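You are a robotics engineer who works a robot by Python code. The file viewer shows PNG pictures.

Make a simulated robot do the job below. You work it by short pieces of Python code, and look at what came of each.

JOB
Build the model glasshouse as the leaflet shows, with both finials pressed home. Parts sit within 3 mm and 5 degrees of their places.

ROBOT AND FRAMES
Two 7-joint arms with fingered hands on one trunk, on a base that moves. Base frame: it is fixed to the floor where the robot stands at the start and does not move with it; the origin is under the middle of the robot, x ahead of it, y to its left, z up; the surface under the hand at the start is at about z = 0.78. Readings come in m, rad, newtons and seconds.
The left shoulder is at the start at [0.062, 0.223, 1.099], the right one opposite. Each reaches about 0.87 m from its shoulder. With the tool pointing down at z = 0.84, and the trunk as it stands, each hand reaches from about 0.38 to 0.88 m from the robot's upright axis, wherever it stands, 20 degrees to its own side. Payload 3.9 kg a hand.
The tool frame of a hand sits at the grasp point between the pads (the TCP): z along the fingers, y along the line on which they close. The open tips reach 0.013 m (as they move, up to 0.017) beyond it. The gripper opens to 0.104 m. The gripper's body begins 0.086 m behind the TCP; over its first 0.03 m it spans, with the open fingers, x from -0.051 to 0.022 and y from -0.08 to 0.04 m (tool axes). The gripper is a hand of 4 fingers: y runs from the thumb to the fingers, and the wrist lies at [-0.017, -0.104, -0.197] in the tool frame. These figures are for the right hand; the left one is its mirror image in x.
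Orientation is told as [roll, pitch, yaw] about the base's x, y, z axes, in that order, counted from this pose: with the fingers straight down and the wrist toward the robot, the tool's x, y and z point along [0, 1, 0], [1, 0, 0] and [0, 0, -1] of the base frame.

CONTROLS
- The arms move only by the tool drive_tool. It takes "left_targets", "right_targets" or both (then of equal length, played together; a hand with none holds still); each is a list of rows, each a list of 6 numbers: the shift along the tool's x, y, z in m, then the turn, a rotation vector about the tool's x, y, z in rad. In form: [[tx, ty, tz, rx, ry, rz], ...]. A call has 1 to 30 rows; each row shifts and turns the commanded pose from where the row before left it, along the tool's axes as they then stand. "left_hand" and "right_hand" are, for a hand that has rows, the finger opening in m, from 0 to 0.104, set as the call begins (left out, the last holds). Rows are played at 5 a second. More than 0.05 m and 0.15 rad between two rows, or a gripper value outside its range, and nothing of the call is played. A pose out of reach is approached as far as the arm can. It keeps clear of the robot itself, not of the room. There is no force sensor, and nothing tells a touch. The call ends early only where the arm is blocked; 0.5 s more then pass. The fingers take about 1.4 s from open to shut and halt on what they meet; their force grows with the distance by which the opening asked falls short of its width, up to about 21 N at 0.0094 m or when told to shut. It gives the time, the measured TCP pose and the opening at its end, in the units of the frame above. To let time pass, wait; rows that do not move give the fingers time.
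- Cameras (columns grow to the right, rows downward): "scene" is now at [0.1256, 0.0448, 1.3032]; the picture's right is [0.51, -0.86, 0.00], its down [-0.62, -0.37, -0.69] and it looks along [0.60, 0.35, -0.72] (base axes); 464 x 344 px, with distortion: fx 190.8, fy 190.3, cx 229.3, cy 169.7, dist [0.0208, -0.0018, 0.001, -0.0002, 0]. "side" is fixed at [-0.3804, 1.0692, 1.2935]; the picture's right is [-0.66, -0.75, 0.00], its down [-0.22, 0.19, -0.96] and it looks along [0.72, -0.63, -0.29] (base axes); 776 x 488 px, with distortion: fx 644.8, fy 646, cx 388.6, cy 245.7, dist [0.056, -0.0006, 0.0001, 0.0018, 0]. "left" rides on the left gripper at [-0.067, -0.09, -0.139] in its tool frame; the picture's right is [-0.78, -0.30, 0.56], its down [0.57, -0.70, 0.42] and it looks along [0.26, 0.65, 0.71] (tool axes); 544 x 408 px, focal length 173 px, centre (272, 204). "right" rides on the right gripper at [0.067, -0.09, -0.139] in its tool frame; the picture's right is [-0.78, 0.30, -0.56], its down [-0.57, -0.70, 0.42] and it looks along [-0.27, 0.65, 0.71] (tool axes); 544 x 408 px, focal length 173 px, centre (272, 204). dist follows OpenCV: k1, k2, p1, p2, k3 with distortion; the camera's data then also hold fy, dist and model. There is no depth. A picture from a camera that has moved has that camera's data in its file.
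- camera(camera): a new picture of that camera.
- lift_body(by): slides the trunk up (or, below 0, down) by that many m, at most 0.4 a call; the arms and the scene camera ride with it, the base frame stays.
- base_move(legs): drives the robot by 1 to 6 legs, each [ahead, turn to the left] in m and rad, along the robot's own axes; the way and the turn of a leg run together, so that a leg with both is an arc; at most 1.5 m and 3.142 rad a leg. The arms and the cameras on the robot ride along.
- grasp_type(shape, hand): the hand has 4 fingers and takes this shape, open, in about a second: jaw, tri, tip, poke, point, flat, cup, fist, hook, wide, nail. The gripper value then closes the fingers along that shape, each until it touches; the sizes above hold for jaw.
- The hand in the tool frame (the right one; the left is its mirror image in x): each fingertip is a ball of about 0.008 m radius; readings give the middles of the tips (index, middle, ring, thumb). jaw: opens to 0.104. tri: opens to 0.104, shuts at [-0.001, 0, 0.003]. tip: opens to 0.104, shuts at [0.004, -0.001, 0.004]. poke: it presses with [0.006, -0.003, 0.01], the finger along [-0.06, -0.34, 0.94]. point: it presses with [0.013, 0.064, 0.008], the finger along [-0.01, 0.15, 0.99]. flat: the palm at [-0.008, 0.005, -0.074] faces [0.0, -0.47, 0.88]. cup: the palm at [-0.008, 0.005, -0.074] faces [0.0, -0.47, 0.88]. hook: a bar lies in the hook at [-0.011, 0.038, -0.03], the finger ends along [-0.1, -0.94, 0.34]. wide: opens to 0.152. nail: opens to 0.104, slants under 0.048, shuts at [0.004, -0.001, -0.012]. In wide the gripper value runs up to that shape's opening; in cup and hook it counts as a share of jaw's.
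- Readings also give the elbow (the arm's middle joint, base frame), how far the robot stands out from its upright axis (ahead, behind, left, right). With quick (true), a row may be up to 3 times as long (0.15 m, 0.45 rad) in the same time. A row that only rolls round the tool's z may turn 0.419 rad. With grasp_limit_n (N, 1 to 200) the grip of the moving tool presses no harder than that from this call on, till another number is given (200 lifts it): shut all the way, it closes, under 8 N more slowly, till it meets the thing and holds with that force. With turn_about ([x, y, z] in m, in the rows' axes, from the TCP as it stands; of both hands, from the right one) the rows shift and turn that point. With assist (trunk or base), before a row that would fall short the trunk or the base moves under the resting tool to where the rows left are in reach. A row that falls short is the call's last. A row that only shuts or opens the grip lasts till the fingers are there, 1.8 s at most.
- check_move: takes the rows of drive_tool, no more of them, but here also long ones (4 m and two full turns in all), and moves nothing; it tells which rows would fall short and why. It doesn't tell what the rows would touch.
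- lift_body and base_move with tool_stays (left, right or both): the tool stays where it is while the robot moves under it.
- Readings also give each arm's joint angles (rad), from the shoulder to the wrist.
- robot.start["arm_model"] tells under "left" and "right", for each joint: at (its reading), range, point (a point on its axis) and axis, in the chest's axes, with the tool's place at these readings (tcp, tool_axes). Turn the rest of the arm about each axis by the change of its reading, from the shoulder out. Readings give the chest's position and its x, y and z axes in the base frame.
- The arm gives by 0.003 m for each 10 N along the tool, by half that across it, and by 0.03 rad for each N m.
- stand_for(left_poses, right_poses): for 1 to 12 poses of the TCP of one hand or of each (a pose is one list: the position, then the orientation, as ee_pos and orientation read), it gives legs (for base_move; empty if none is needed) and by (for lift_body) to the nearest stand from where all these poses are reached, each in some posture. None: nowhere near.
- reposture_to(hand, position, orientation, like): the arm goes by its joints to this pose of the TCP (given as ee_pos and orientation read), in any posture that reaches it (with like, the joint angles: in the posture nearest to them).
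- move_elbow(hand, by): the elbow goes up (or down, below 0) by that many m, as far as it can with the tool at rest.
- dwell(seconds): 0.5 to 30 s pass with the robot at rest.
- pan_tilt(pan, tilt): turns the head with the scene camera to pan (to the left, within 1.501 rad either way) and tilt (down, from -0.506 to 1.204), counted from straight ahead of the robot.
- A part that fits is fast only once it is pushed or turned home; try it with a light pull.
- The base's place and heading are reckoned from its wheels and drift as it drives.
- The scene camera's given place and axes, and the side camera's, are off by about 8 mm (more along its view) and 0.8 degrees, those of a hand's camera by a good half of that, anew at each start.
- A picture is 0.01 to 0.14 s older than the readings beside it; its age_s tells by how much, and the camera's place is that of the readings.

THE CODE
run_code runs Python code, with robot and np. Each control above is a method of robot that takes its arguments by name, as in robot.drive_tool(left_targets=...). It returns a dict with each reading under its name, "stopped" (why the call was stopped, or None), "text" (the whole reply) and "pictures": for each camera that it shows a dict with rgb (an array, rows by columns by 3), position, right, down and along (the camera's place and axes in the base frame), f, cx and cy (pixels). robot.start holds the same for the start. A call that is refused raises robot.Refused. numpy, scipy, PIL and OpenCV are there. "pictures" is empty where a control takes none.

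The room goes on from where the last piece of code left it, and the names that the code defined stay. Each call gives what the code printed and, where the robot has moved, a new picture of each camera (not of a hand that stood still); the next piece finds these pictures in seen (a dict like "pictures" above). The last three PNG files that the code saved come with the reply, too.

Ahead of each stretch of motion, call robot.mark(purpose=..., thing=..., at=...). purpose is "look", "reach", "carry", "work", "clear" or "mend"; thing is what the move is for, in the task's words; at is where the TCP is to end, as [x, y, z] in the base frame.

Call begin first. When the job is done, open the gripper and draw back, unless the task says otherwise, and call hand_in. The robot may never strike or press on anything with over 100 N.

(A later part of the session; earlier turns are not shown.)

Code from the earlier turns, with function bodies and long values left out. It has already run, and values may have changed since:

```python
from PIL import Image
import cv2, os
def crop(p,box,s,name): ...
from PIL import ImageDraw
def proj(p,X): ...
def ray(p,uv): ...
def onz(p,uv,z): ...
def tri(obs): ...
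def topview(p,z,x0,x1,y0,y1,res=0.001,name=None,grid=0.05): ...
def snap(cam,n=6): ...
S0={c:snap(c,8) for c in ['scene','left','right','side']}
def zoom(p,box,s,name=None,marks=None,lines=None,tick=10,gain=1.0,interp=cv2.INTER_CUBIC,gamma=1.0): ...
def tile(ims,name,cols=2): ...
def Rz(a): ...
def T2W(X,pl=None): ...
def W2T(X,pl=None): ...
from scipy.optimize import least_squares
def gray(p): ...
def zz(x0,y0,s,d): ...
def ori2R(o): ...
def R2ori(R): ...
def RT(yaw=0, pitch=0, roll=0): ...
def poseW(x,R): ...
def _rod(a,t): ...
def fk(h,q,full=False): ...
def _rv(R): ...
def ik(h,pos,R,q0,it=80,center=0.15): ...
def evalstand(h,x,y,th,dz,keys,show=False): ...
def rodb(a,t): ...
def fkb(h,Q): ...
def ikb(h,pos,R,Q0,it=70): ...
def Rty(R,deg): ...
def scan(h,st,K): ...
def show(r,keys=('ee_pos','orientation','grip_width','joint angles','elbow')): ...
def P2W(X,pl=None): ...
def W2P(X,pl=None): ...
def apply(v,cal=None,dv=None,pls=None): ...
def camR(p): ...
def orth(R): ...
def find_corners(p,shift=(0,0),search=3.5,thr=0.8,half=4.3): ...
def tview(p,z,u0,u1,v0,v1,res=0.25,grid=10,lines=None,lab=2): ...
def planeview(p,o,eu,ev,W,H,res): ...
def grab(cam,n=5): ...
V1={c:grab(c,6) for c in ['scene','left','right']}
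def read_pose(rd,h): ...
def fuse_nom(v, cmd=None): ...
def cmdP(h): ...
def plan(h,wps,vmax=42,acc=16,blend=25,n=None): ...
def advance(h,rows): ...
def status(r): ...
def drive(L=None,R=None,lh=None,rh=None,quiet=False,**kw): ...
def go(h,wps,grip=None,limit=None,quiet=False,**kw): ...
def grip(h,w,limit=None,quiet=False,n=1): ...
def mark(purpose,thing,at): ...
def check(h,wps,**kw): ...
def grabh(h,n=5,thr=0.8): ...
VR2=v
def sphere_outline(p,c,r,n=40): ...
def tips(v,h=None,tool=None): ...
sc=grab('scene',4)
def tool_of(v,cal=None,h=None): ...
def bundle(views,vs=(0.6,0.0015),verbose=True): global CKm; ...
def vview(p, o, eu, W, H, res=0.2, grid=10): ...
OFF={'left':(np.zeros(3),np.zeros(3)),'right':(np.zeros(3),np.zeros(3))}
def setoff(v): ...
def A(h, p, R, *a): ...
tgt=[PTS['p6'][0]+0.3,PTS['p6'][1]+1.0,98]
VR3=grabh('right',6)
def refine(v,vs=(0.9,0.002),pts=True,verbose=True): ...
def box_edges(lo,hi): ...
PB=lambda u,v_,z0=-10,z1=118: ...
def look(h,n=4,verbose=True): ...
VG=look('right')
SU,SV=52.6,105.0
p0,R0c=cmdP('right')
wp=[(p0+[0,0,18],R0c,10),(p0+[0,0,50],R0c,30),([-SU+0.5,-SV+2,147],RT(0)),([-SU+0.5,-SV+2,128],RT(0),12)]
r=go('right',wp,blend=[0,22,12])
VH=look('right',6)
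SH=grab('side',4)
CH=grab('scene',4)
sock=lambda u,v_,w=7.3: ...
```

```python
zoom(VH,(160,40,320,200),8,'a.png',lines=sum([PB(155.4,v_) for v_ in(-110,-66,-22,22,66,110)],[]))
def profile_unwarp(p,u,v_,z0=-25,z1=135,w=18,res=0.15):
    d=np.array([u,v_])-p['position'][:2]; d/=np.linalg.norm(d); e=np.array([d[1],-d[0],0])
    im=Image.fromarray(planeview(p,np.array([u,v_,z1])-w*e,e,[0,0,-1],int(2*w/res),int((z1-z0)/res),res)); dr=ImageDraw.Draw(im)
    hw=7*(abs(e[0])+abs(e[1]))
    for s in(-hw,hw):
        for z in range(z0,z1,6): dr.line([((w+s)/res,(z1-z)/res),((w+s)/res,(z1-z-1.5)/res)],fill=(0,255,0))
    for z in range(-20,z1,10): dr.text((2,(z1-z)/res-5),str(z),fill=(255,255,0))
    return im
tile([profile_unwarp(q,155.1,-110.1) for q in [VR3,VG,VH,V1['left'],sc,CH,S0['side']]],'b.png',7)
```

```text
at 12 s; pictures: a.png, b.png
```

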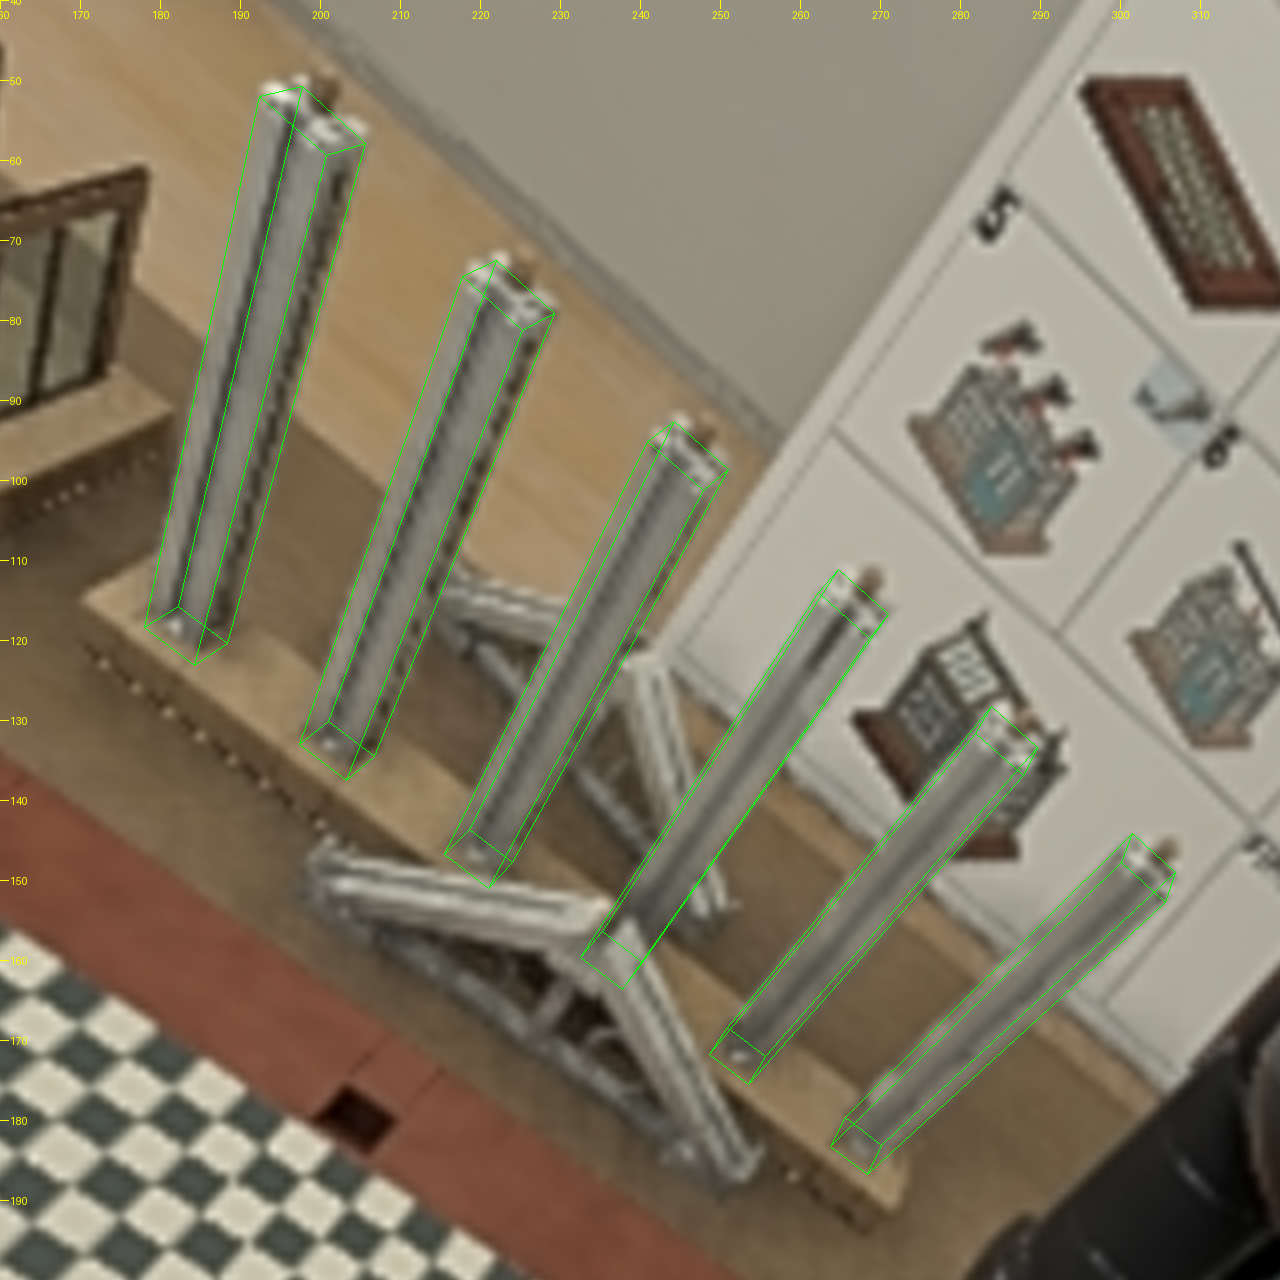

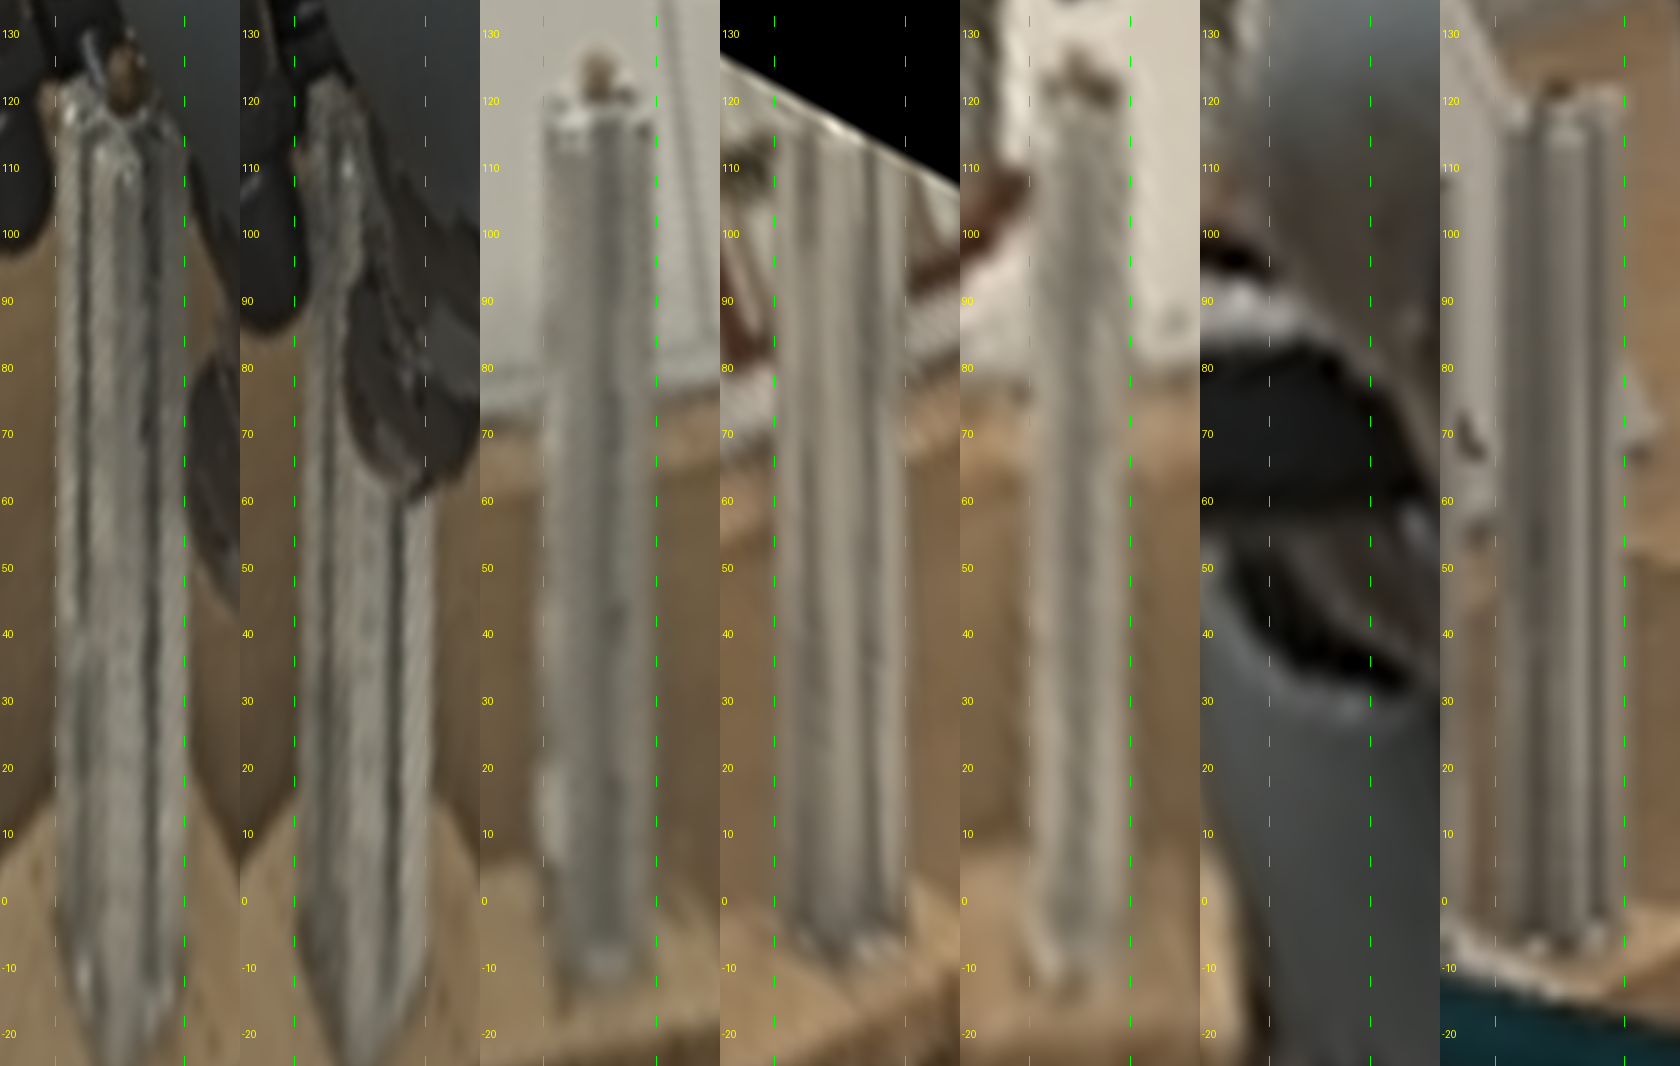

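```python
mark('mend','post',[155.3,-109,98])
wl=[([-60,185,255],RT(0))]
wr=[([-20,-105,150],RT(0)),([155.8,-107.2,152],RT(0)),([155.8,-107.2,112],RT(0),14)]
Rr=plan('right',wr,blend=[20,22]); Ll=plan('left',wl,n=len(Rr))
print(robot.check_move(left_targets=Ll,right_targets=Rr)['text'])
r=drive(L=Ll,R=Rr,rh=30)
VR4=look('right'); VL2=look('left')
```

```text
every row is in reach
left fingertips at the last pose, as now bent (base frame): [[0.415, 0.421, 1.064], [0.41, 0.443, 1.063], [0.403, 0.466, 1.067], [0.298, 0.398, 1.066]]
right fingertips at the last pose, as now bent (base frame): [[0.648, 0.205, 0.92], [0.65, 0.187, 0.921], [0.648, 0.167, 0.986], [0.642, 0.196, 0.922]]
t 14.1 stopped None chest z 1.0965
  left cmd [-60. 185. 255.] read-cmd [-0.   0.8  0.4] mrad [ 0.  1. -1.] grip 0.1035 q [-0.28  1.97  0.63  2.23  1.61 -1.13  0.87]
  right cmd [ 155.8 -107.2  112. ] read-cmd [-0.2 -2.5  0.5] mrad [-1.  2. -1.] grip 0.0298 q [ 1.49  0.55 -1.15  0.98 -2.08  1.18 -2.36]
right n 41 rms 0.22 dv [-0.6 -0.2 -0.7  1.3  0.5  2.3]
right tool [ 155.39 -109.    112.49] off [-0.41 -1.8   0.49] [ 0.1 -0.7 -3.4]
left n 119 rms 0.06 dv [-0.3  0.2  0.1 -0.5  0.1  0.4]
left tool [-60.34 186.25 255.29] off [-0.34  1.25  0.29] [ 0.3  1.3 -1.9]
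at 14 s; pictures: scene, right, left, side
```

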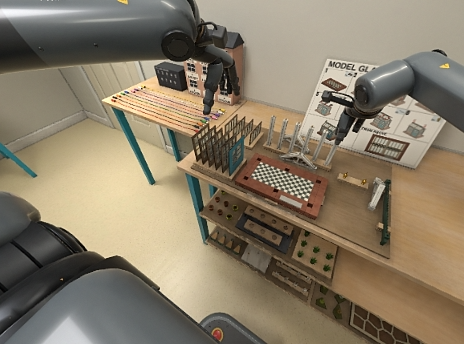

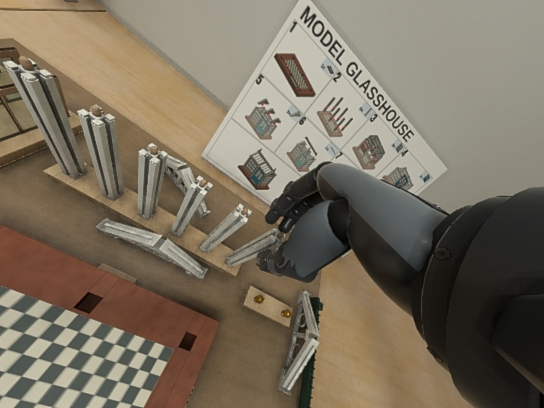

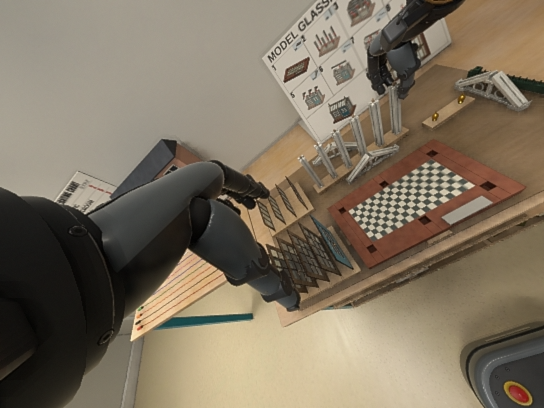

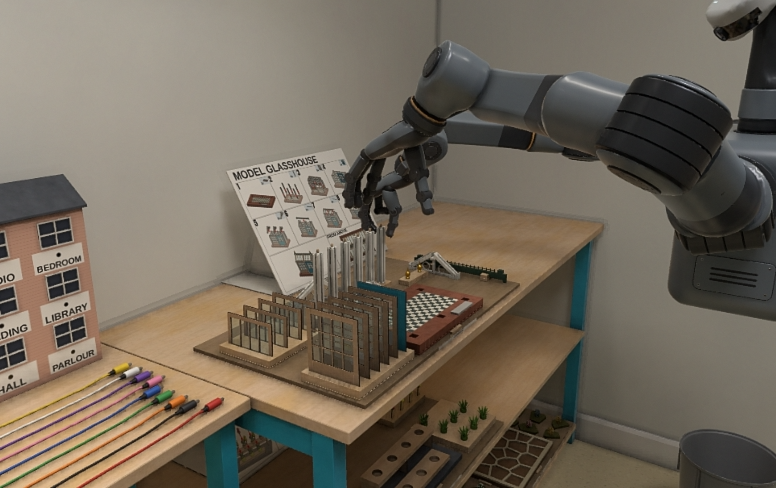

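```python
from scipy import ndimage, sparse
# a model is a list of boxes: (centre, half sizes, rotation or None, group)
def B(lo,hi,g=0,R=None):
    lo=np.array(lo,float);hi=np.array(hi,float); return ((lo+hi)/2,(hi-lo)/2,R,g)
def post_model(z0=0,L=140,foot=13,w=7,g=2.1,core=3.0):
    M=[B([-w,-w,z0],[w,w,z0+foot],0),B([-core,-core,z0+foot],[core,core,z0+L],1)]
    for a in(-1,1):
        for b in(-1,1):
            M.append(B([min(a*g,a*w),min(b*g,b*w),z0+foot],[max(a*g,a*w),max(b*g,b*w),z0+L],0))
    return M
def raycast(o,D,M):
    best=np.full(len(D),np.inf,np.float32); fid=np.full(len(D),-1,np.int16); P=None
    for c,hs,R,g in M:
        oo=(o-c) if R is None else (o-c)@R; dd=D if R is None else D@R.astype(np.float32)
        inv=1/np.where(np.abs(dd)<1e-9,1e-9,dd); sg=np.sign(inv)
        t1=((-sg*hs-oo)*inv); t2=((sg*hs-oo)*inv)
        tn=t1.max(1); hit=(tn<t2.min(1))&(tn<best)&(tn>0)
        if hit.any():
            ax=t1[hit].argmax(1); best[hit]=tn[hit]; fid[hit]=g*6+ax*2+(sg[hit,ax]<0)
    return best,fid
def model_corners(M):
    s=np.array([[a,b,c] for a in(-1,1) for b in(-1,1) for c in(-1,1)])
    return np.concatenate([c+((s*hs) if R is None else (s*hs)@R.T) for c,hs,R,g in M])
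def model_lines(M,pos,R,col=(0,255,0)):
    out=[]
    for c,hs,Rb,g in M:
        for e in box_edges(-hs,hs): out.append(((c+(e if Rb is None else e@Rb.T))@R.T+pos,col))
    return out
def bilinear(p,q):
    a=p['rgbf']; return cv2.remap(a,q[:,0].astype(np.float32).reshape(-1,1),q[:,1].astype(np.float32).reshape(-1,1),cv2.INTER_CUBIC)[:,0] if len(q)<30000 else np.concatenate([bilinear(p,q[i:i+29000]) for i in range(0,len(q),29000)])
def edge_measure(p,X,T,search=1.6,sig=0.55,avg=1.0,chan=None):
    # X points, T tangents (3D). returns pixel of the strongest colour step across the edge, normal, strength, inner/outer colours
    q=proj(p,X); t=proj(p,X+0.5*T)-q; t/=np.linalg.norm(t,axis=1,keepdims=True); n=np.c_[-t[:,1],t[:,0]]
    s=np.arange(-search-2,search+2.01,0.125); ts=np.linspace(-avg,avg,5)
    G=q[:,None,None]+s[None,:,None,None]*n[:,None,None]+ts[None,None,:,None]*t[:,None,None]
    I=bilinear(p,G.reshape(-1,2)).reshape(len(X),len(s),5,3).mean(2)
    d=ndimage.gaussian_filter1d(I,sig/0.125,axis=1,order=1)/0.125
    m=np.linalg.norm(d,axis=2) if chan is None else np.abs(d@np.array(chan,float))
    ok=np.abs(s)<=search; mm=m*ok*np.exp(-0.5*(s/(1.2*search))**2)
    pk=(m>=np.roll(m,1,1))&(m>=np.roll(m,-1,1)); mm=mm*pk
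    i=mm.argmax(1).clip(1,len(s)-2); r_=np.arange(len(X)); a,b,c=m[r_,i-1],m[r_,i],m[r_,i+1]
    off=s[i]+0.125*0.5*(a-c)/np.minimum(a-2*b+c,-1e-6); st=b*(mm.max(1)>0)
    inb=(q[:,0]>3)&(q[:,1]>3)&(q[:,0]<p['rgbf'].shape[1]-4)&(q[:,1]<p['rgbf'].shape[0]-4)
    return q+off[:,None]*n,n,st*inb,I[r_,(i-11).clip(0)],I[r_,(i+11).clip(0,len(s)-1)]
def silhouette_pts(p,M,pos,R,step=1.5,sel=None,interior=False):
    o=(p['position']-pos)@R; Xs=[];Ts=[];Ns=[]
    px=np.linalg.norm(o)/p['f']
    for c,hs,Rb,g in M:
        Rb_=np.eye(3) if Rb is None else Rb; ob=(o-c)@Rb_
        for a in range(3):
            b,c_=(a+1)%3,(a+2)%3
            for sb in(-1,1):
                for sc_ in(-1,1):
                    fb=sb*ob[b]>hs[b]; fc=sc_*ob[c_]>hs[c_]
                    if fb==fc: continue
                    e=np.zeros(3);e[b]=sb*hs[b];e[c_]=sc_*hs[c_]; ta=np.eye(3)[a]
                    ends=proj(p,(c+np.array([e-ta*hs[a],e+ta*hs[a]])@Rb_.T)@R.T+pos); Lp=np.linalg.norm(ends[1]-ends[0])
                    if Lp<3: continue
                    n=max(int((Lp-2.5)/step),1); f=(1-2.5/Lp)*(np.linspace(-1,1,n) if n>1 else np.zeros(1))
                    X=c+(e+f[:,None]*ta*hs[a])@Rb_.T; T=np.tile(Rb_[:,a],(n,1))
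                    N=np.cross(X-o,T); N/=np.linalg.norm(N,axis=1,keepdims=True); ee=np.zeros(3);ee[b]=sb;ee[c_]=sc_
                    N*=np.sign(N@(Rb_@ee))[:,None]; Xs.append(X);Ts.append(T);Ns.append(N)
    X=np.concatenate(Xs);T=np.concatenate(Ts);N=np.concatenate(Ns)
    keep=np.ones(len(X),bool)
    for k in(0.05,0.7*px,1.5*px):
        D=X+k*N-o; t,f=raycast(o,D/np.linalg.norm(D,axis=1,keepdims=True),M); keep&=f<0
    if sel is not None: keep&=sel(X)
    return X[keep],T[keep],N[keep]
def pose_from(x,pos,R,piv): 
    dR=cv2.Rodrigues(np.array(x[3:6],float))[0]; c=pos+R@piv; return c+x[:3]-dR@R@piv,dR@R
def edgefit(M,pos,R,views,prior=(3,3,0.05,0.03,0.03,0.002),piv=(0,0,0),searches=(3,1.6,1.2),minst=5,extra=None,bias=0.15,dark=0,verbose=True):
    # views: list of (view, selector on model points or None[, weight])
    pos=np.array(pos,float);piv=np.array(piv,float); x=np.zeros(6+len(views)); prior=np.array(prior,float)
    for s in searches:
        p1,R1=pose_from(x,pos,R,piv); D=[]
        for vw in views:
            p,sel=vw[:2]; X,T,N=silhouette_pts(p,M,p1,R1,sel=sel)
            if len(X)==0: D.append((p,X,np.zeros((0,2)),np.zeros((0,2)),np.zeros(0),np.zeros(0))); continue
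            Xw=X@R1.T+p1; sc_=s if p['cam'] in('left','right') else min(s,max(s*0.6,1.0))
            q,n,st,ca,cb=edge_measure(p,Xw,T@R1.T,search=sc_)
            sg=np.sign(((proj(p,Xw+0.3*N@R1.T)-proj(p,Xw))*n).sum(1))
            k=(st>minst)&(np.minimum(ca.max(1),cb.max(1))>dark)
            D.append((p,X[k],q[k],n[k],sg[k],np.minimum(st[k]/15,1)*(vw[2] if len(vw)>2 else 1)))
        def res(x,split=False):
            p1,R1=pose_from(x,pos,R,piv); o=[]
            for j,(p,X,q,n,sg,w) in enumerate(D):
                e=((proj(p,X@R1.T+p1)-q)*n).sum(1)+sg*x[6+j] if len(X) else np.zeros(0); o.append(e if split else e*w/0.25)
            if split: return o
            return np.concatenate(o)
        def full(x):
            e=res(x); c=1.2 if s<2 else 3; e=np.sign(e)*c*np.sqrt(np.log1p((e/c)**2))
            o=[e,x[:6]/prior,x[6:]/bias]
            if extra: o.append(extra(*pose_from(x,pos,R,piv)))
            return np.concatenate(o)
        r=least_squares(full,x,x_scale=np.r_[1,1,1,.01,.01,.01,np.ones(len(views))]); x=r.x
    p1,R1=pose_from(x,pos,R,piv); sd=np.sqrt(np.diag(np.linalg.inv(r.jac.T@r.jac)))
    if verbose: print('fit',np.round(p1,2),'rot deg',np.round(np.degrees(_rv(R1)),2),'sd',np.round(sd[:3],2),np.round(np.degrees(sd[3:6]),2),[(d[0]['cam'],len(e),round(float(np.median(np.abs(e))),2) if len(e) else 0,round(float(b),2)) for d,e,b in zip(D,res(x,True),x[6:])])
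    edgefit.D=D
    return p1,R1
def showfit(M,pos,R,views,name='a.png',pad=10,size=620,extra=[],sel=None,gamma=0.85,cols=3,marks=True):
    ims=[]; C=model_corners(M)
    if sel is not None: C=np.array(sel,float)
    for j,vw in enumerate(views):
        p=vw[0] if isinstance(vw,tuple) else vw; q=proj(p,C@R.T+pos); c=(q.min(0)+q.max(0))/2; hw=np.ptp(q,axis=0).max()/2+pad
        box=(c[0]-hw,c[1]-hw,c[0]+hw,c[1]+hw); s=size/(2*hw)
        im=zoom(p,box,s,lines=extra,gamma=gamma); d=ImageDraw.Draw(im)
        X,T,N=silhouette_pts(p,M,pos,R,step=1.0)
        for a in (proj(p,X@R.T+pos)-box[:2])*s: d.ellipse([a[0]-1,a[1]-1,a[0]+1,a[1]+1],fill=(0,255,0))
        if marks:
            for D in getattr(edgefit,'D',[]):
                if D[0] is p:
                    for a in (D[2]-box[:2])*s: d.point([tuple(a),(a[0]+1,a[1]),(a[0],a[1]+1),(a[0]+1,a[1]+1)],fill=(255,0,255))
        ims.append(im)
    tile(ims,name,min(cols,len(ims)))
PM=post_model(); SD1=grab('side',4); SC1=grab('scene',4); SC1['ck']=find_corners(SC1,thr=0.7); refine(SC1)
zr=lambda a,b:(lambda X:(X[:,2]>a)&(X[:,2]<b))
POST={}
for i,v_ in zip([6,5,4,3,2,1],[-110,-66,-22,22,66,110]):
    vs=[(VR4,zr(16,110 if i==6 else 136)),(VR2,zr(16,136)),(VH,zr(16,90)),(VL2,zr(16,90)),(V1['right'],zr(16,120))]
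    POST[i]=edgefit(PM,[155.4,v_,-22],np.eye(3),vs,prior=(2,2,0.01,0.002,0.002,0.002),searches=(1.6,1.2))
    if i==6: showfit(PM,*POST[6],vs+[SD1])
```

```text
scene n 119 rms 0.08 dv [ 0.   0.1  0.1 -0.  -0.2  0.4]
fit [ 154.29 -108.91  -22.  ] rot deg [ 0.15 -0.15 -0.01] sd [0.22 0.15 0.01] [0.08 0.1  0.11] [('right', 44, 0.05, -0.11), ('right', 47, 0.09, -0.08), ('right', 38, 0.1, -0.03), ('left', 35, 0.25, -0.11), ('right', 36, 0.11, 0.08)]
fit [153.9  -65.25 -22.  ] rot deg [ 0.24 -0.08 -0.  ] sd [0.36 0.13 0.01] [0.06 0.11 0.11] [('right', 59, 0.15, -0.0), ('right', 42, 0.12, 0.01), ('right', 38, 0.18, -0.03), ('left', 32, 0.27, 0.08), ('right', 38, 0.18, 0.05)]
fit [154.31 -21.3  -22.  ] rot deg [0.21 0.07 0.05] sd [0.27 0.08 0.01] [0.05 0.11 0.11] [('right', 61, 0.11, -0.6), ('right', 40, 0.17, -0.35), ('right', 38, 0.21, -0.03), ('left', 30, 0.34, -0.07), ('right', 38, 0.13, -0.03)]
fit [154.94  22.21 -22.  ] rot deg [ 0.17  0.12 -0.01] sd [0.16 0.1  0.01] [0.07 0.09 0.11] [('right', 72, 0.13, 0.15), ('right', 46, 0.12, 0.21), ('right', 40, 0.11, 0.04), ('left', 23, 0.11, 0.06), ('right', 39, 0.16, 0.06)]
fit [154.97  66.18 -22.  ] rot deg [0.1  0.15 0.  ] sd [0.12 0.12 0.01] [0.08 0.07 0.11] [('right', 99, 0.12, 0.18), ('right', 63, 0.07, 0.08), ('right', 43, 0.16, 0.0), ('left', 26, 0.13, 0.05), ('right', 36, 0.08, 0.05)]
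fit [155.25 110.88 -22.  ] rot deg [0.18 0.13 0.04] sd [0.09 0.12 0.01] [0.08 0.05 0.11] [('right', 139, 0.11, 0.2), ('right', 87, 0.08, 0.2), ('right', 49, 0.17, -0.24), ('left', 35, 0.21, -0.03), ('right', 44, 0.07, -0.17)]
at 14 s; pictures: a.png
```

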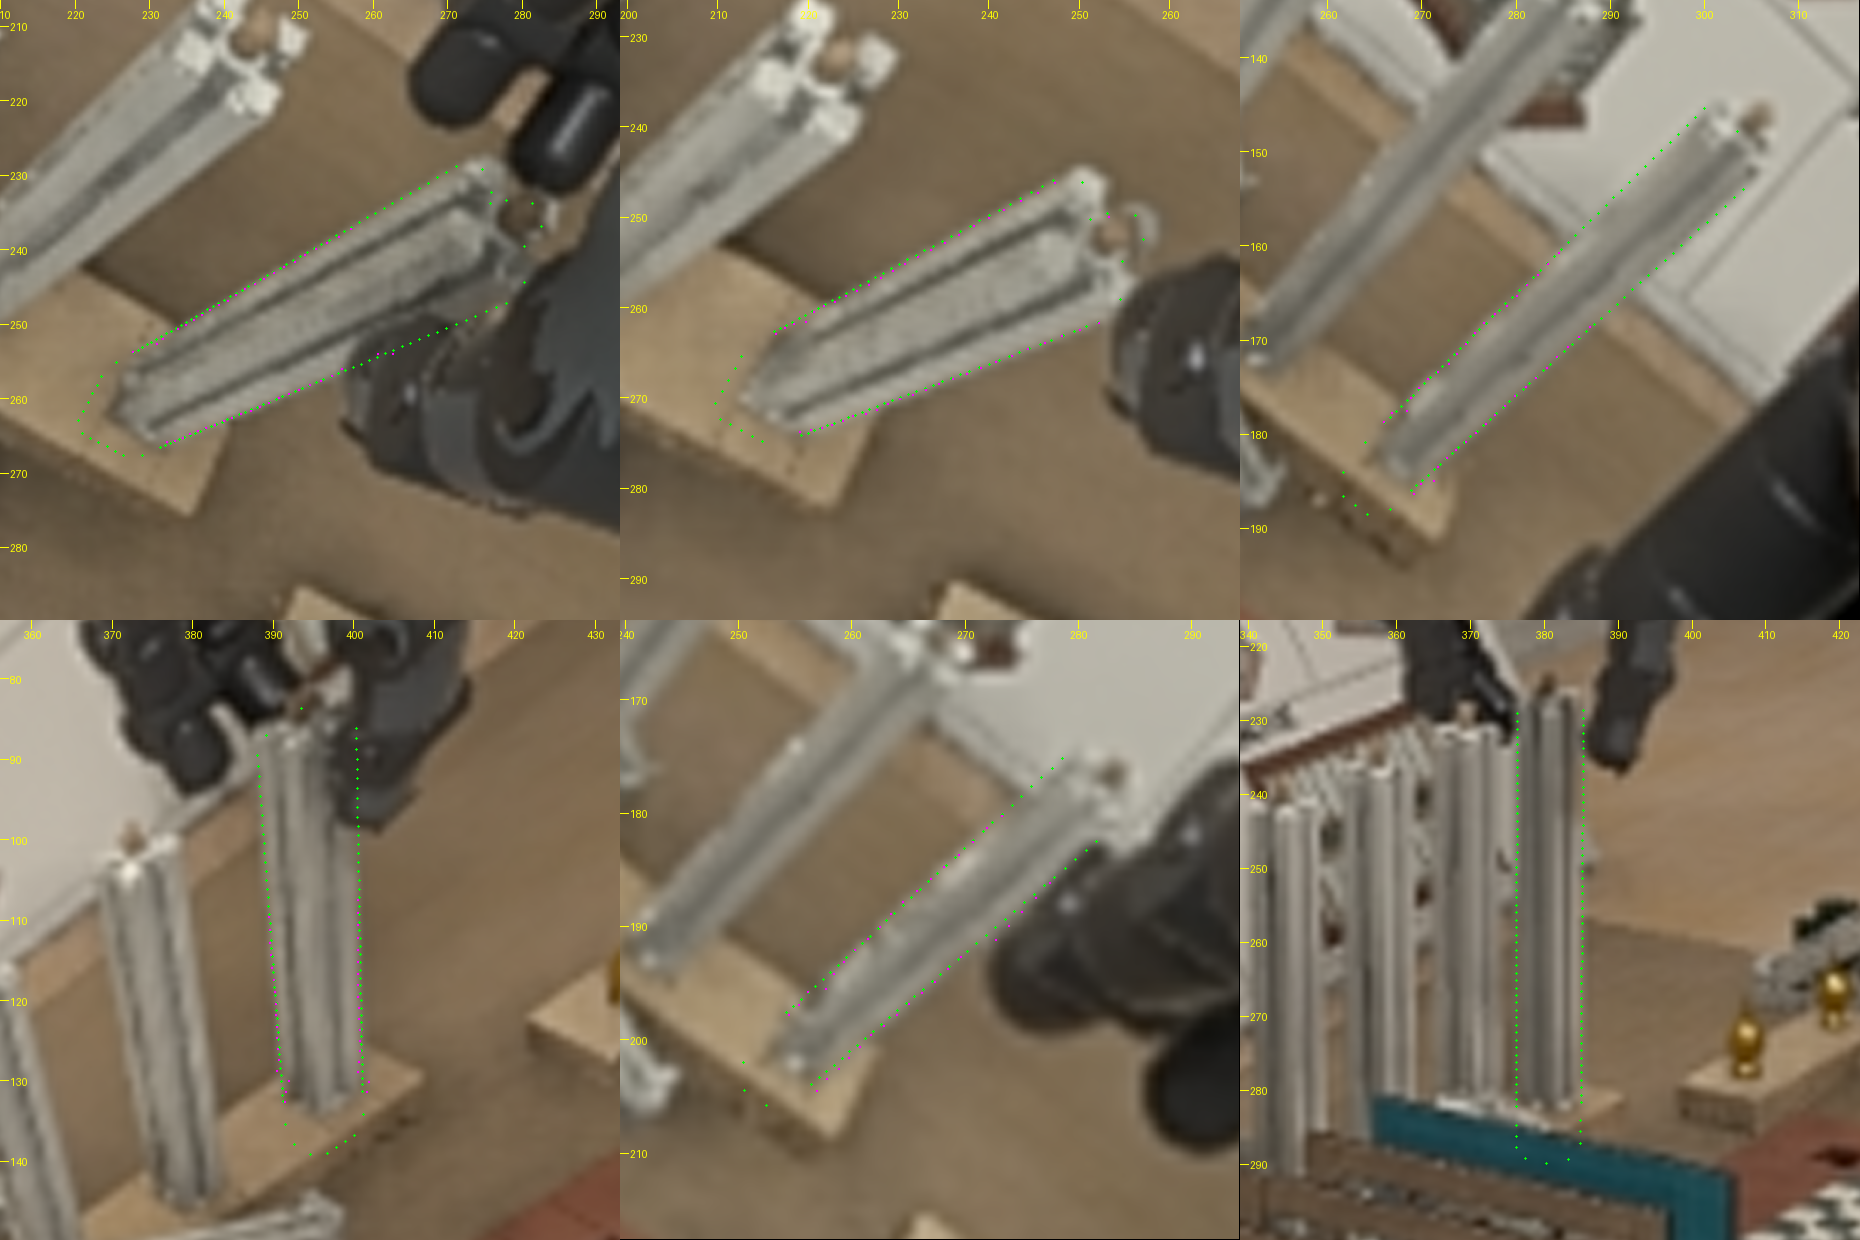

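```python
tgt=[154.9,-107.3,98]
mark('mend','post',tgt)
r=go('right',[A('right',tgt,RT(0))],vmax=10,quiet=True)
r=grip('right',0,limit=200); print(r['right_fingertips'])
VG2=look('right'); LG2=look('left'); SG2=grab('side',3)
pg=edgefit(PM,*POST[6],[(VG2,zr(16,70)),(LG2,zr(16,100))],prior=(0.5,0.5,0.01,0.03,0.03,0.002),searches=(2,1.2))
p0,R0c=cmdP('right')
r=go('right',[(p0+[0,0,5],R0c)],vmax=4); print(r['right_fingertips'])
VG3=look('right'); LG3=look('left'); SG3=grab('side',3)
tile([profile_unwarp(q,154.4,-109.3) for q in [VG2,VG3,VL2,LG2,LG3,SD1,SG2,SG3]],'b.png',8)
```

```text
t 16.9 stopped None chest z 1.0965
  left cmd [-60. 185. 255.] read-cmd [0.3 1.1 0.4] mrad [ 0.  1. -1.] grip 0.1035 q [-0.28  1.97  0.63  2.23  1.61 -1.13  0.87]
  right cmd [ 155.3 -105.5   97.5] read-cmd [-1.2 -1.4 -0.2] mrad [-3.  0.  7.] grip 0.0077 q [ 1.47  0.54 -1.16  0.98 -2.08  1.16 -2.36]
[[0.0067, 0.0022, 0.0012], [-0.0115, 0.0128, 0.0042], [-0.0298, -0.0072, -0.0584], [-0.0015, -0.011, 0.002]]
right n 39 rms 0.14 dv [-0.2 -0.6 -0.6  1.3  1.   2.6]
right tool [ 154.61 -106.84   97.78] off [-0.7  -1.34  0.27] [-0.9 -2.4  5.1]
left n 119 rms 0.06 dv [-0.4 -0.   0.   0.1  0.1  0.1]
left tool [-59.87 186.43 255.45] off [0.13 1.43 0.45] [-0.3  0.3 -2. ]
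fit [ 154.19 -109.09  -22.  ] rot deg [-0.28 -1.02 -0.01] sd [0.39 0.33 0.01] [0.75 0.98 0.11] [('right', 30, 0.14, -0.18), ('left', 39, 0.1, -0.05)]
t 17.9 stopped None chest z 1.0963
  left cmd [-60. 185. 255.] read-cmd [ 2.   0.4 -0.3] mrad [ 0.  3. -2.] grip 0.1035 q [-0.28  1.97  0.63  2.23  1.61 -1.13  0.87]
  right cmd [ 155.3 -105.5  102.5] read-cmd [-0.4 -0.9  0.1] mrad [-3.  2.  7.] grip 0.0044 q [ 1.48  0.54 -1.16  0.98 -2.08  1.16 -2.36]
[[0.0069, 0.0018, 0.002], [-0.0112, 0.013, 0.0042], [-0.0295, -0.0049, -0.0637], [0.0004, -0.0096, 0.0016]]
right n 39 rms 0.09 dv [-1.5  0.6  0.7  1.6  1.7  2.4]
right tool [ 154.7  -106.38  100.62] off [-0.61 -0.88 -1.89] [-1.1 -1.4  5.3]
left n 119 rms 0.05 dv [-0.9  0.2 -0.5 -0.2 -0.2  0.1]
left tool [-58.65 186.32 255.08] off [1.35 1.32 0.08] [-0.9  2.3 -2.5]
at 18 s; pictures: scene, right, side, b.png
```

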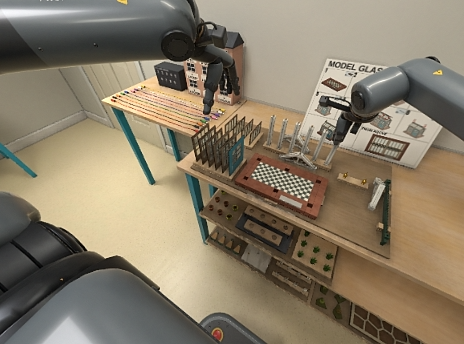

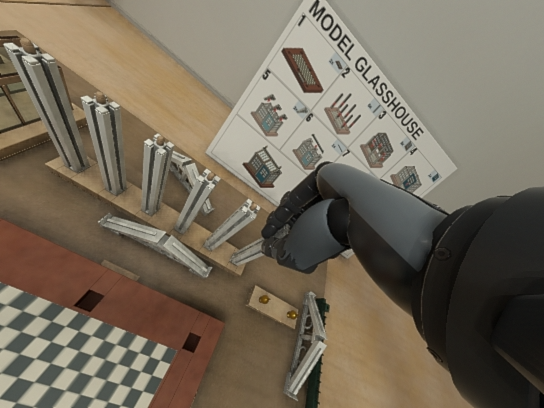

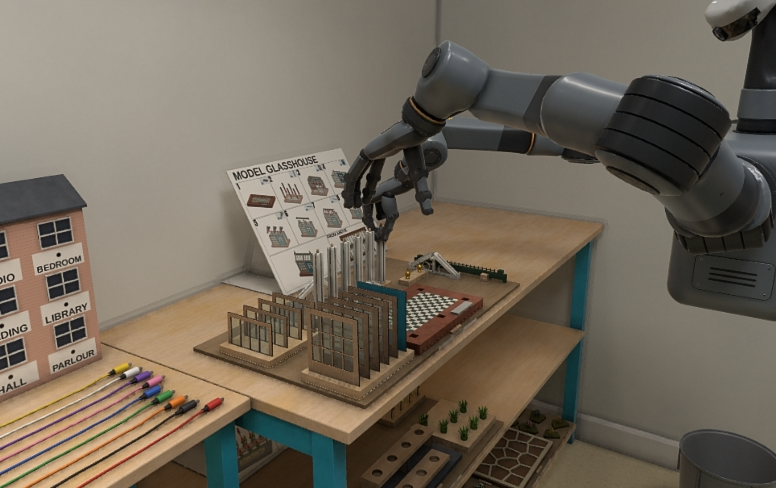

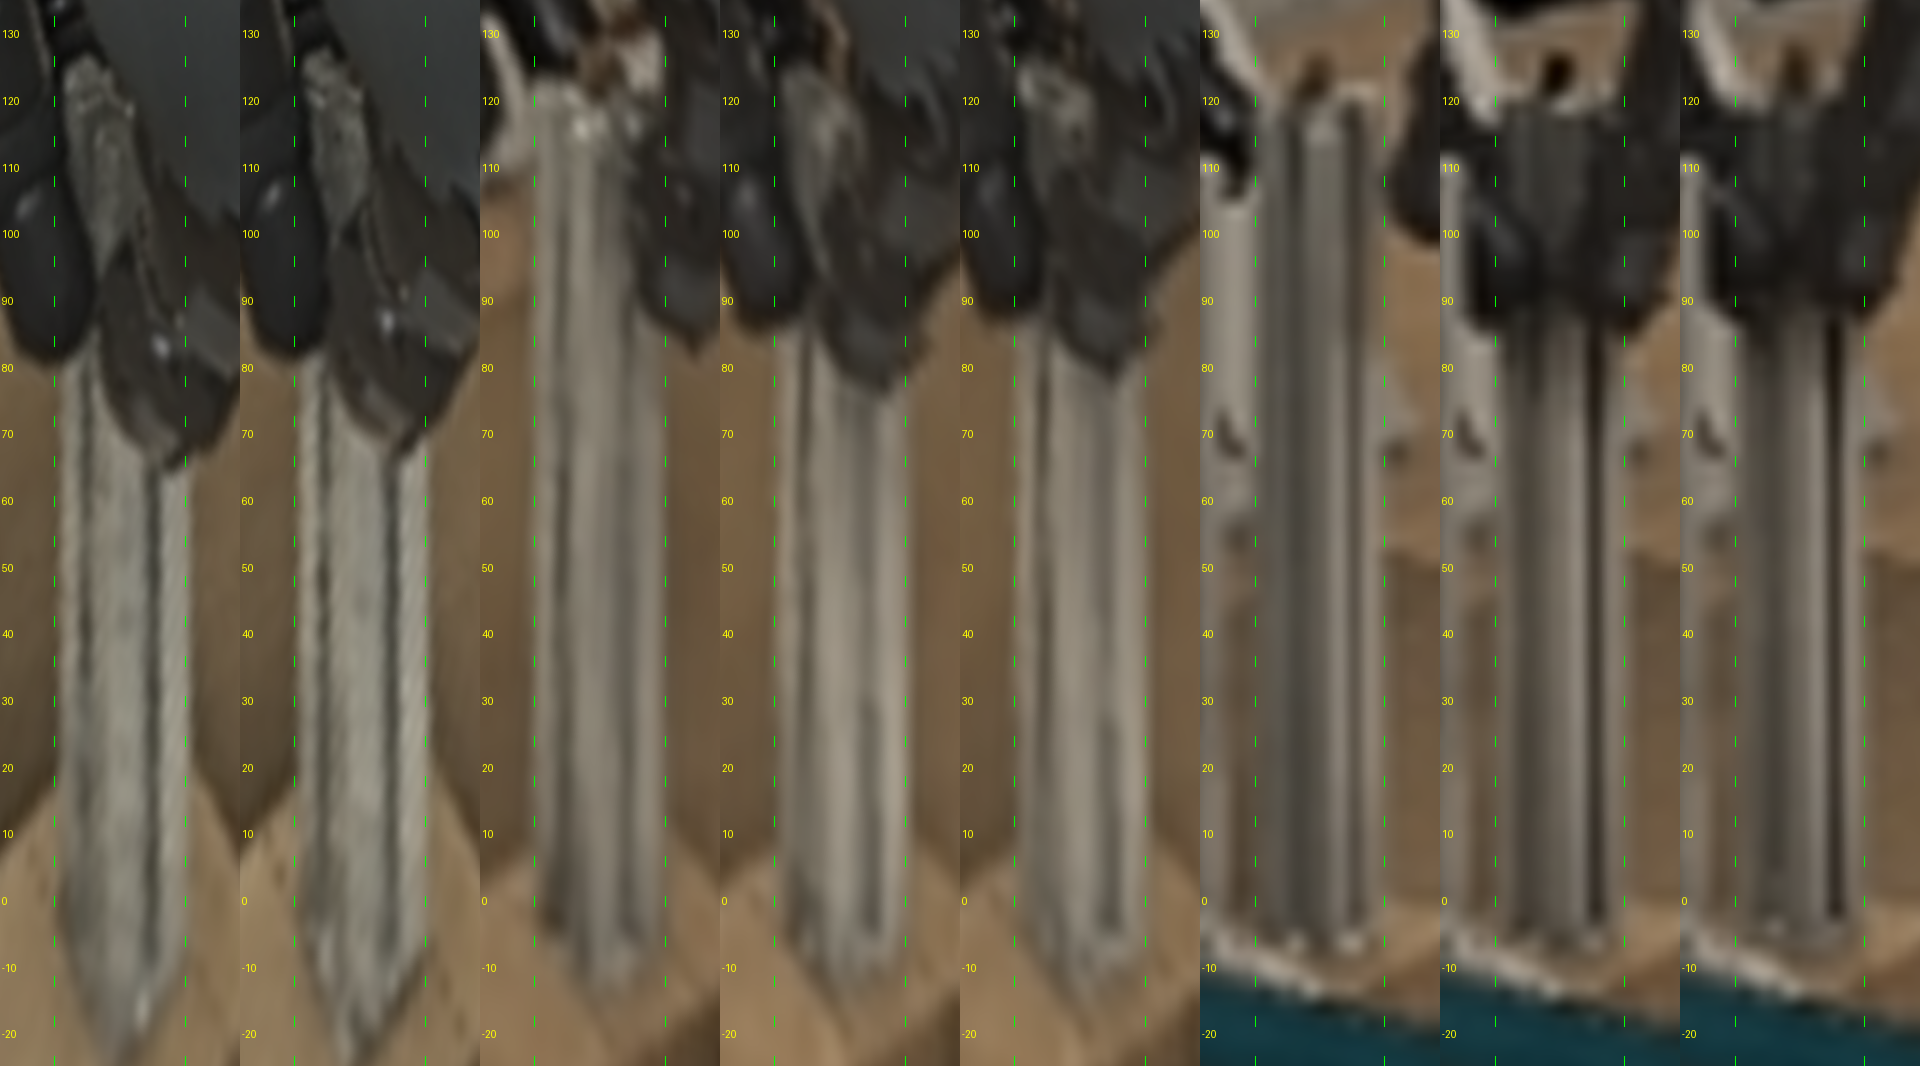

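```python
mark('mend','post',[155,-113,140])
r=grip('right',34,quiet=True)
r=go('right',[A('right',[155.0,-109.5,125],RT(0)),A('right',[155.0,-112,142],RT(0))],vmax=25,quiet=True)
r=robot.grasp_type(shape='tip',hand='right'); status(r); print(r['right_fingertips'])
OFF['right']=(np.array([-0.5,-1.8,0.5]),np.array([0.0,-0.0007,-0.002]))
r=go('right',[A('right',[155.0,-113.5,124],RT(0))],vmax=10,grip=26); print(r['right_fingertips'])
VR5=look('right'); LG4=look('left')
POST[6]=edgefit(PM,[154.5,-109.5,-22],np.eye(3),[(VR5,zr(16,110)),(LG4,zr(16,90))],prior=(0.5,0.5,0.01,0.002,0.002,0.002),searches=(1.6,1.2))
zoom(VR5,(215,190,315,290),12,'a.png',lines=PB(*POST[6][0][:2])+[(sphere_outline(VR5,c,7.3),(255,0,255)) for c in tips(VR5)[[0,3]]],gamma=0.7)
```

```text
t 21.7 stopped None chest z 1.0973
  left cmd [-60. 185. 255.] read-cmd [0.5 1.4 0.1] mrad [ 0.  1. -2.] grip 0.1035 q [-0.28  1.97  0.63  2.23  1.61 -1.13  0.87]
  right cmd [ 155.6 -111.1  143.9] read-cmd [-0.  -1.4  1.1] mrad [-2.  2.  3.] grip 0.0984 q [ 1.54  0.57 -1.13  0.98 -2.04  1.23 -2.39]
[[0.0128, 0.0573, 0.0033], [-0.0108, -0.0038, -0.0419], [-0.0304, -0.007, -0.0544], [-0.0002, -0.0594, 0.0016]]
t 22.8 stopped None chest z 1.0973
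  left cmd [-60. 185. 255.] read-cmd [0.6 1.4 0.1] mrad [ 0.  1. -2.] grip 0.1035 q [-0.28  1.97  0.63  2.23  1.61 -1.13  0.87]
  right cmd [ 155.5 -111.7  123.5] read-cmd [ 1.7 -1.5  0.3] mrad [-1.  2. -4.] grip 0.0482 q [ 1.51  0.56 -1.15  0.98 -2.05  1.19 -2.37]
[[0.0089, 0.0233, 0.004], [-0.011, -0.0026, -0.0459], [-0.0304, -0.007, -0.0544], [0.0002, -0.0371, 0.0031]]
right n 44 rms 0.09 dv [-0.2  0.2 -0.6  1.1  0.1  0.9]
right tool [ 156.28 -113.26  124.23] off [ 0.78 -1.56  0.73] [-0.2  0.4 -4.7]
left n 119 rms 0.06 dv [-0.2  0.1 -0.4 -0.4  0.6  0.1]
left tool [-59.76 186.2  255.49] off [0.24 1.2  0.49] [-0.3  0.7 -2.4]
fit [ 154.62 -109.45  -22.  ] rot deg [ 0.12 -0.09 -0.  ] sd [0.4  0.3  0.01] [0.09 0.1  0.11] [('right', 45, 0.1, -0.07), ('left', 35, 0.17, -0.03)]
at 23 s; pictures: scene, right, side, a.png
```

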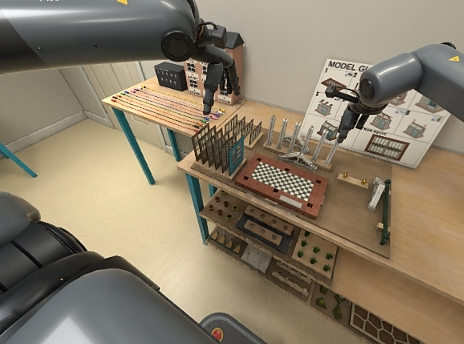

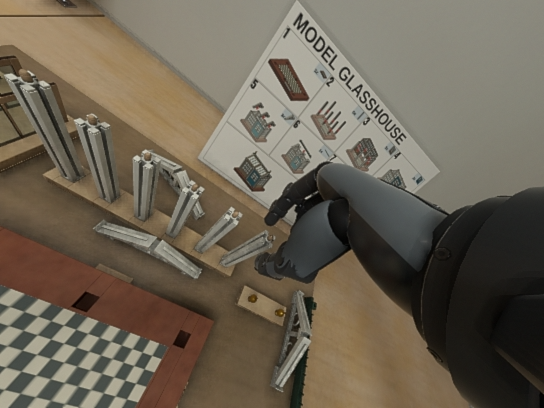

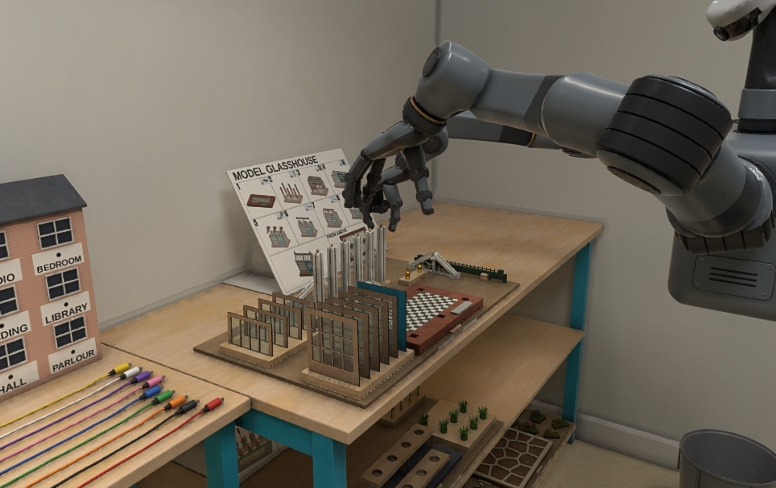

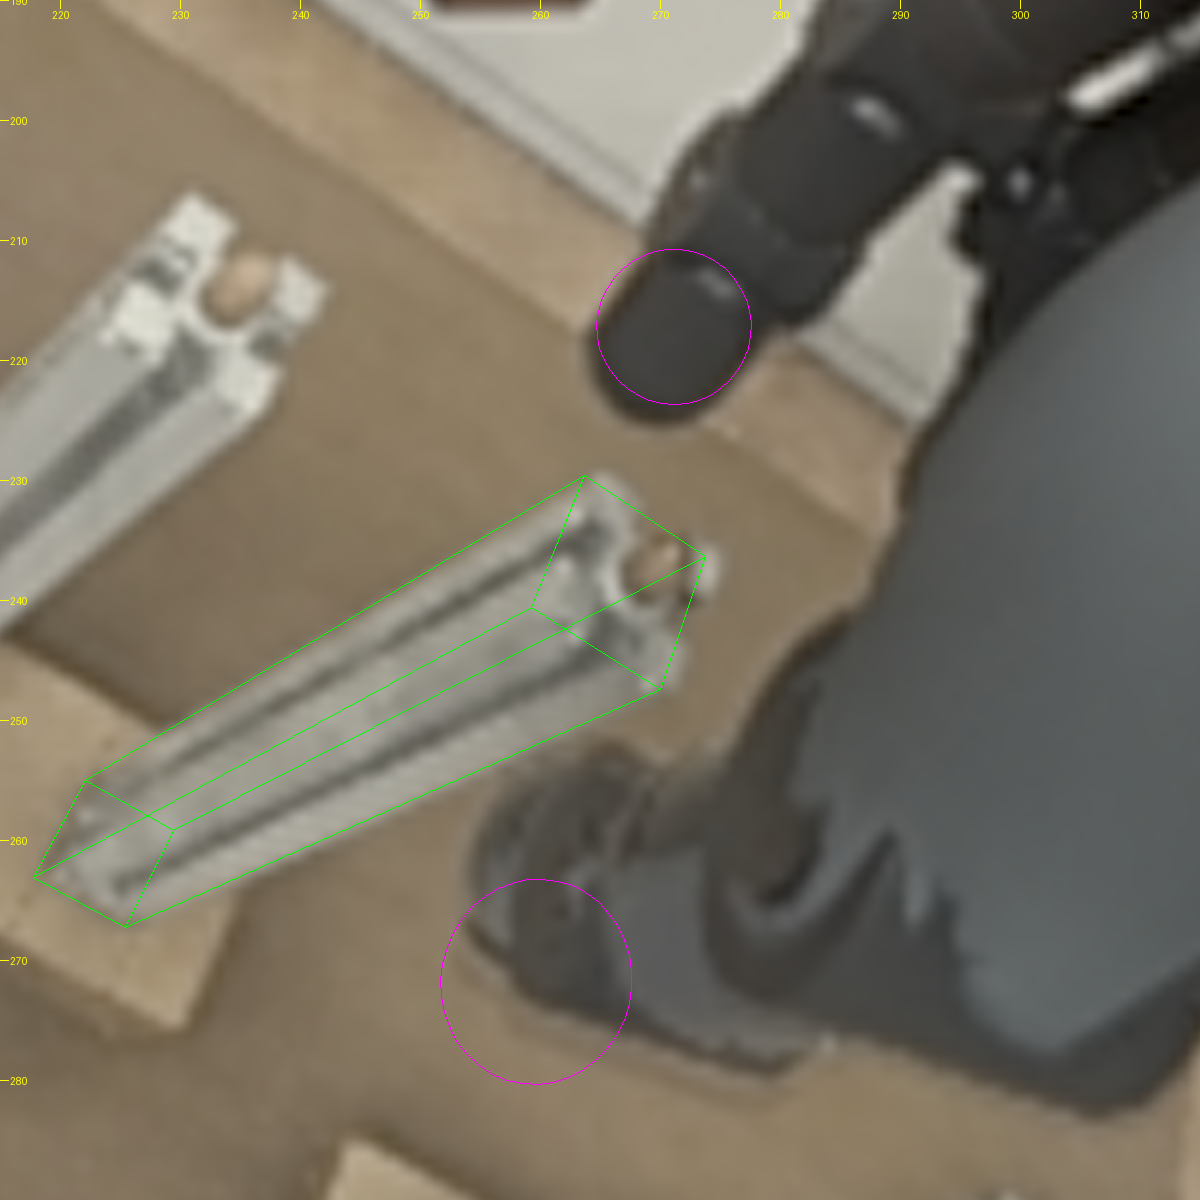

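```python
def tcp_for(part,R,off): return np.array(part,float)-R@np.array(off,float)
Rp=RT(-17); OFF['right']=(np.array([-0.3,-1.7,0.5]),np.array([0.0,0.0,-0.002]))
tgt=tcp_for([154.8,-109.7,101],Rp,[3.9,-0.3,0]); print(tgt)
mark('mend','post',tgt)
r=go('right',[A('right',tgt,Rp)],vmax=18); print(r['right_fingertips'])
VR6=look('right'); print(tips(VR6)[[0,3]])
zoom(VR6,(215,190,315,290),12,'a.png',lines=PB(154.8,-109.7)+[(sphere_outline(VR6,c,7.3),(255,0,255)) for c in tips(VR6)[[0,3]]],gamma=0.7)
```

```text
[ 153.9466 -113.5173  101.    ]
t 25.0 stopped None chest z 1.0974
  left cmd [-60. 185. 255.] read-cmd [0.5 1.6 0.1] mrad [ 0.  1. -2.] grip 0.1035 q [-0.29  1.97  0.64  2.23  1.61 -1.13  0.87]
  right cmd [ 154.2 -111.8  100.5] read-cmd [ 0.2 -0.7  0.3] mrad [-2. -0.  1.] grip 0.0233 q [ 1.52  0.48 -1.18  0.93 -2.18  1.32 -2.05]
[[0.0093, 0.0204, 0.0049], [-0.011, -0.0026, -0.0459], [-0.0304, -0.007, -0.0544], [-0.0008, -0.0226, 0.0034]]
right n 19 rms 0.07 dv [-0.4  0.5 -0.5 -1.3 -0.4  0.9]
right tool [ 154.1  -112.62  100.98] off [-0.15 -0.8   0.48] [-1.5  0.3 -0.8]
[[ 176.3209 -109.6715   96.0671]
 [ 132.2437 -106.8109   97.5766]]
at 25 s; pictures: scene, right, side, a.png
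```

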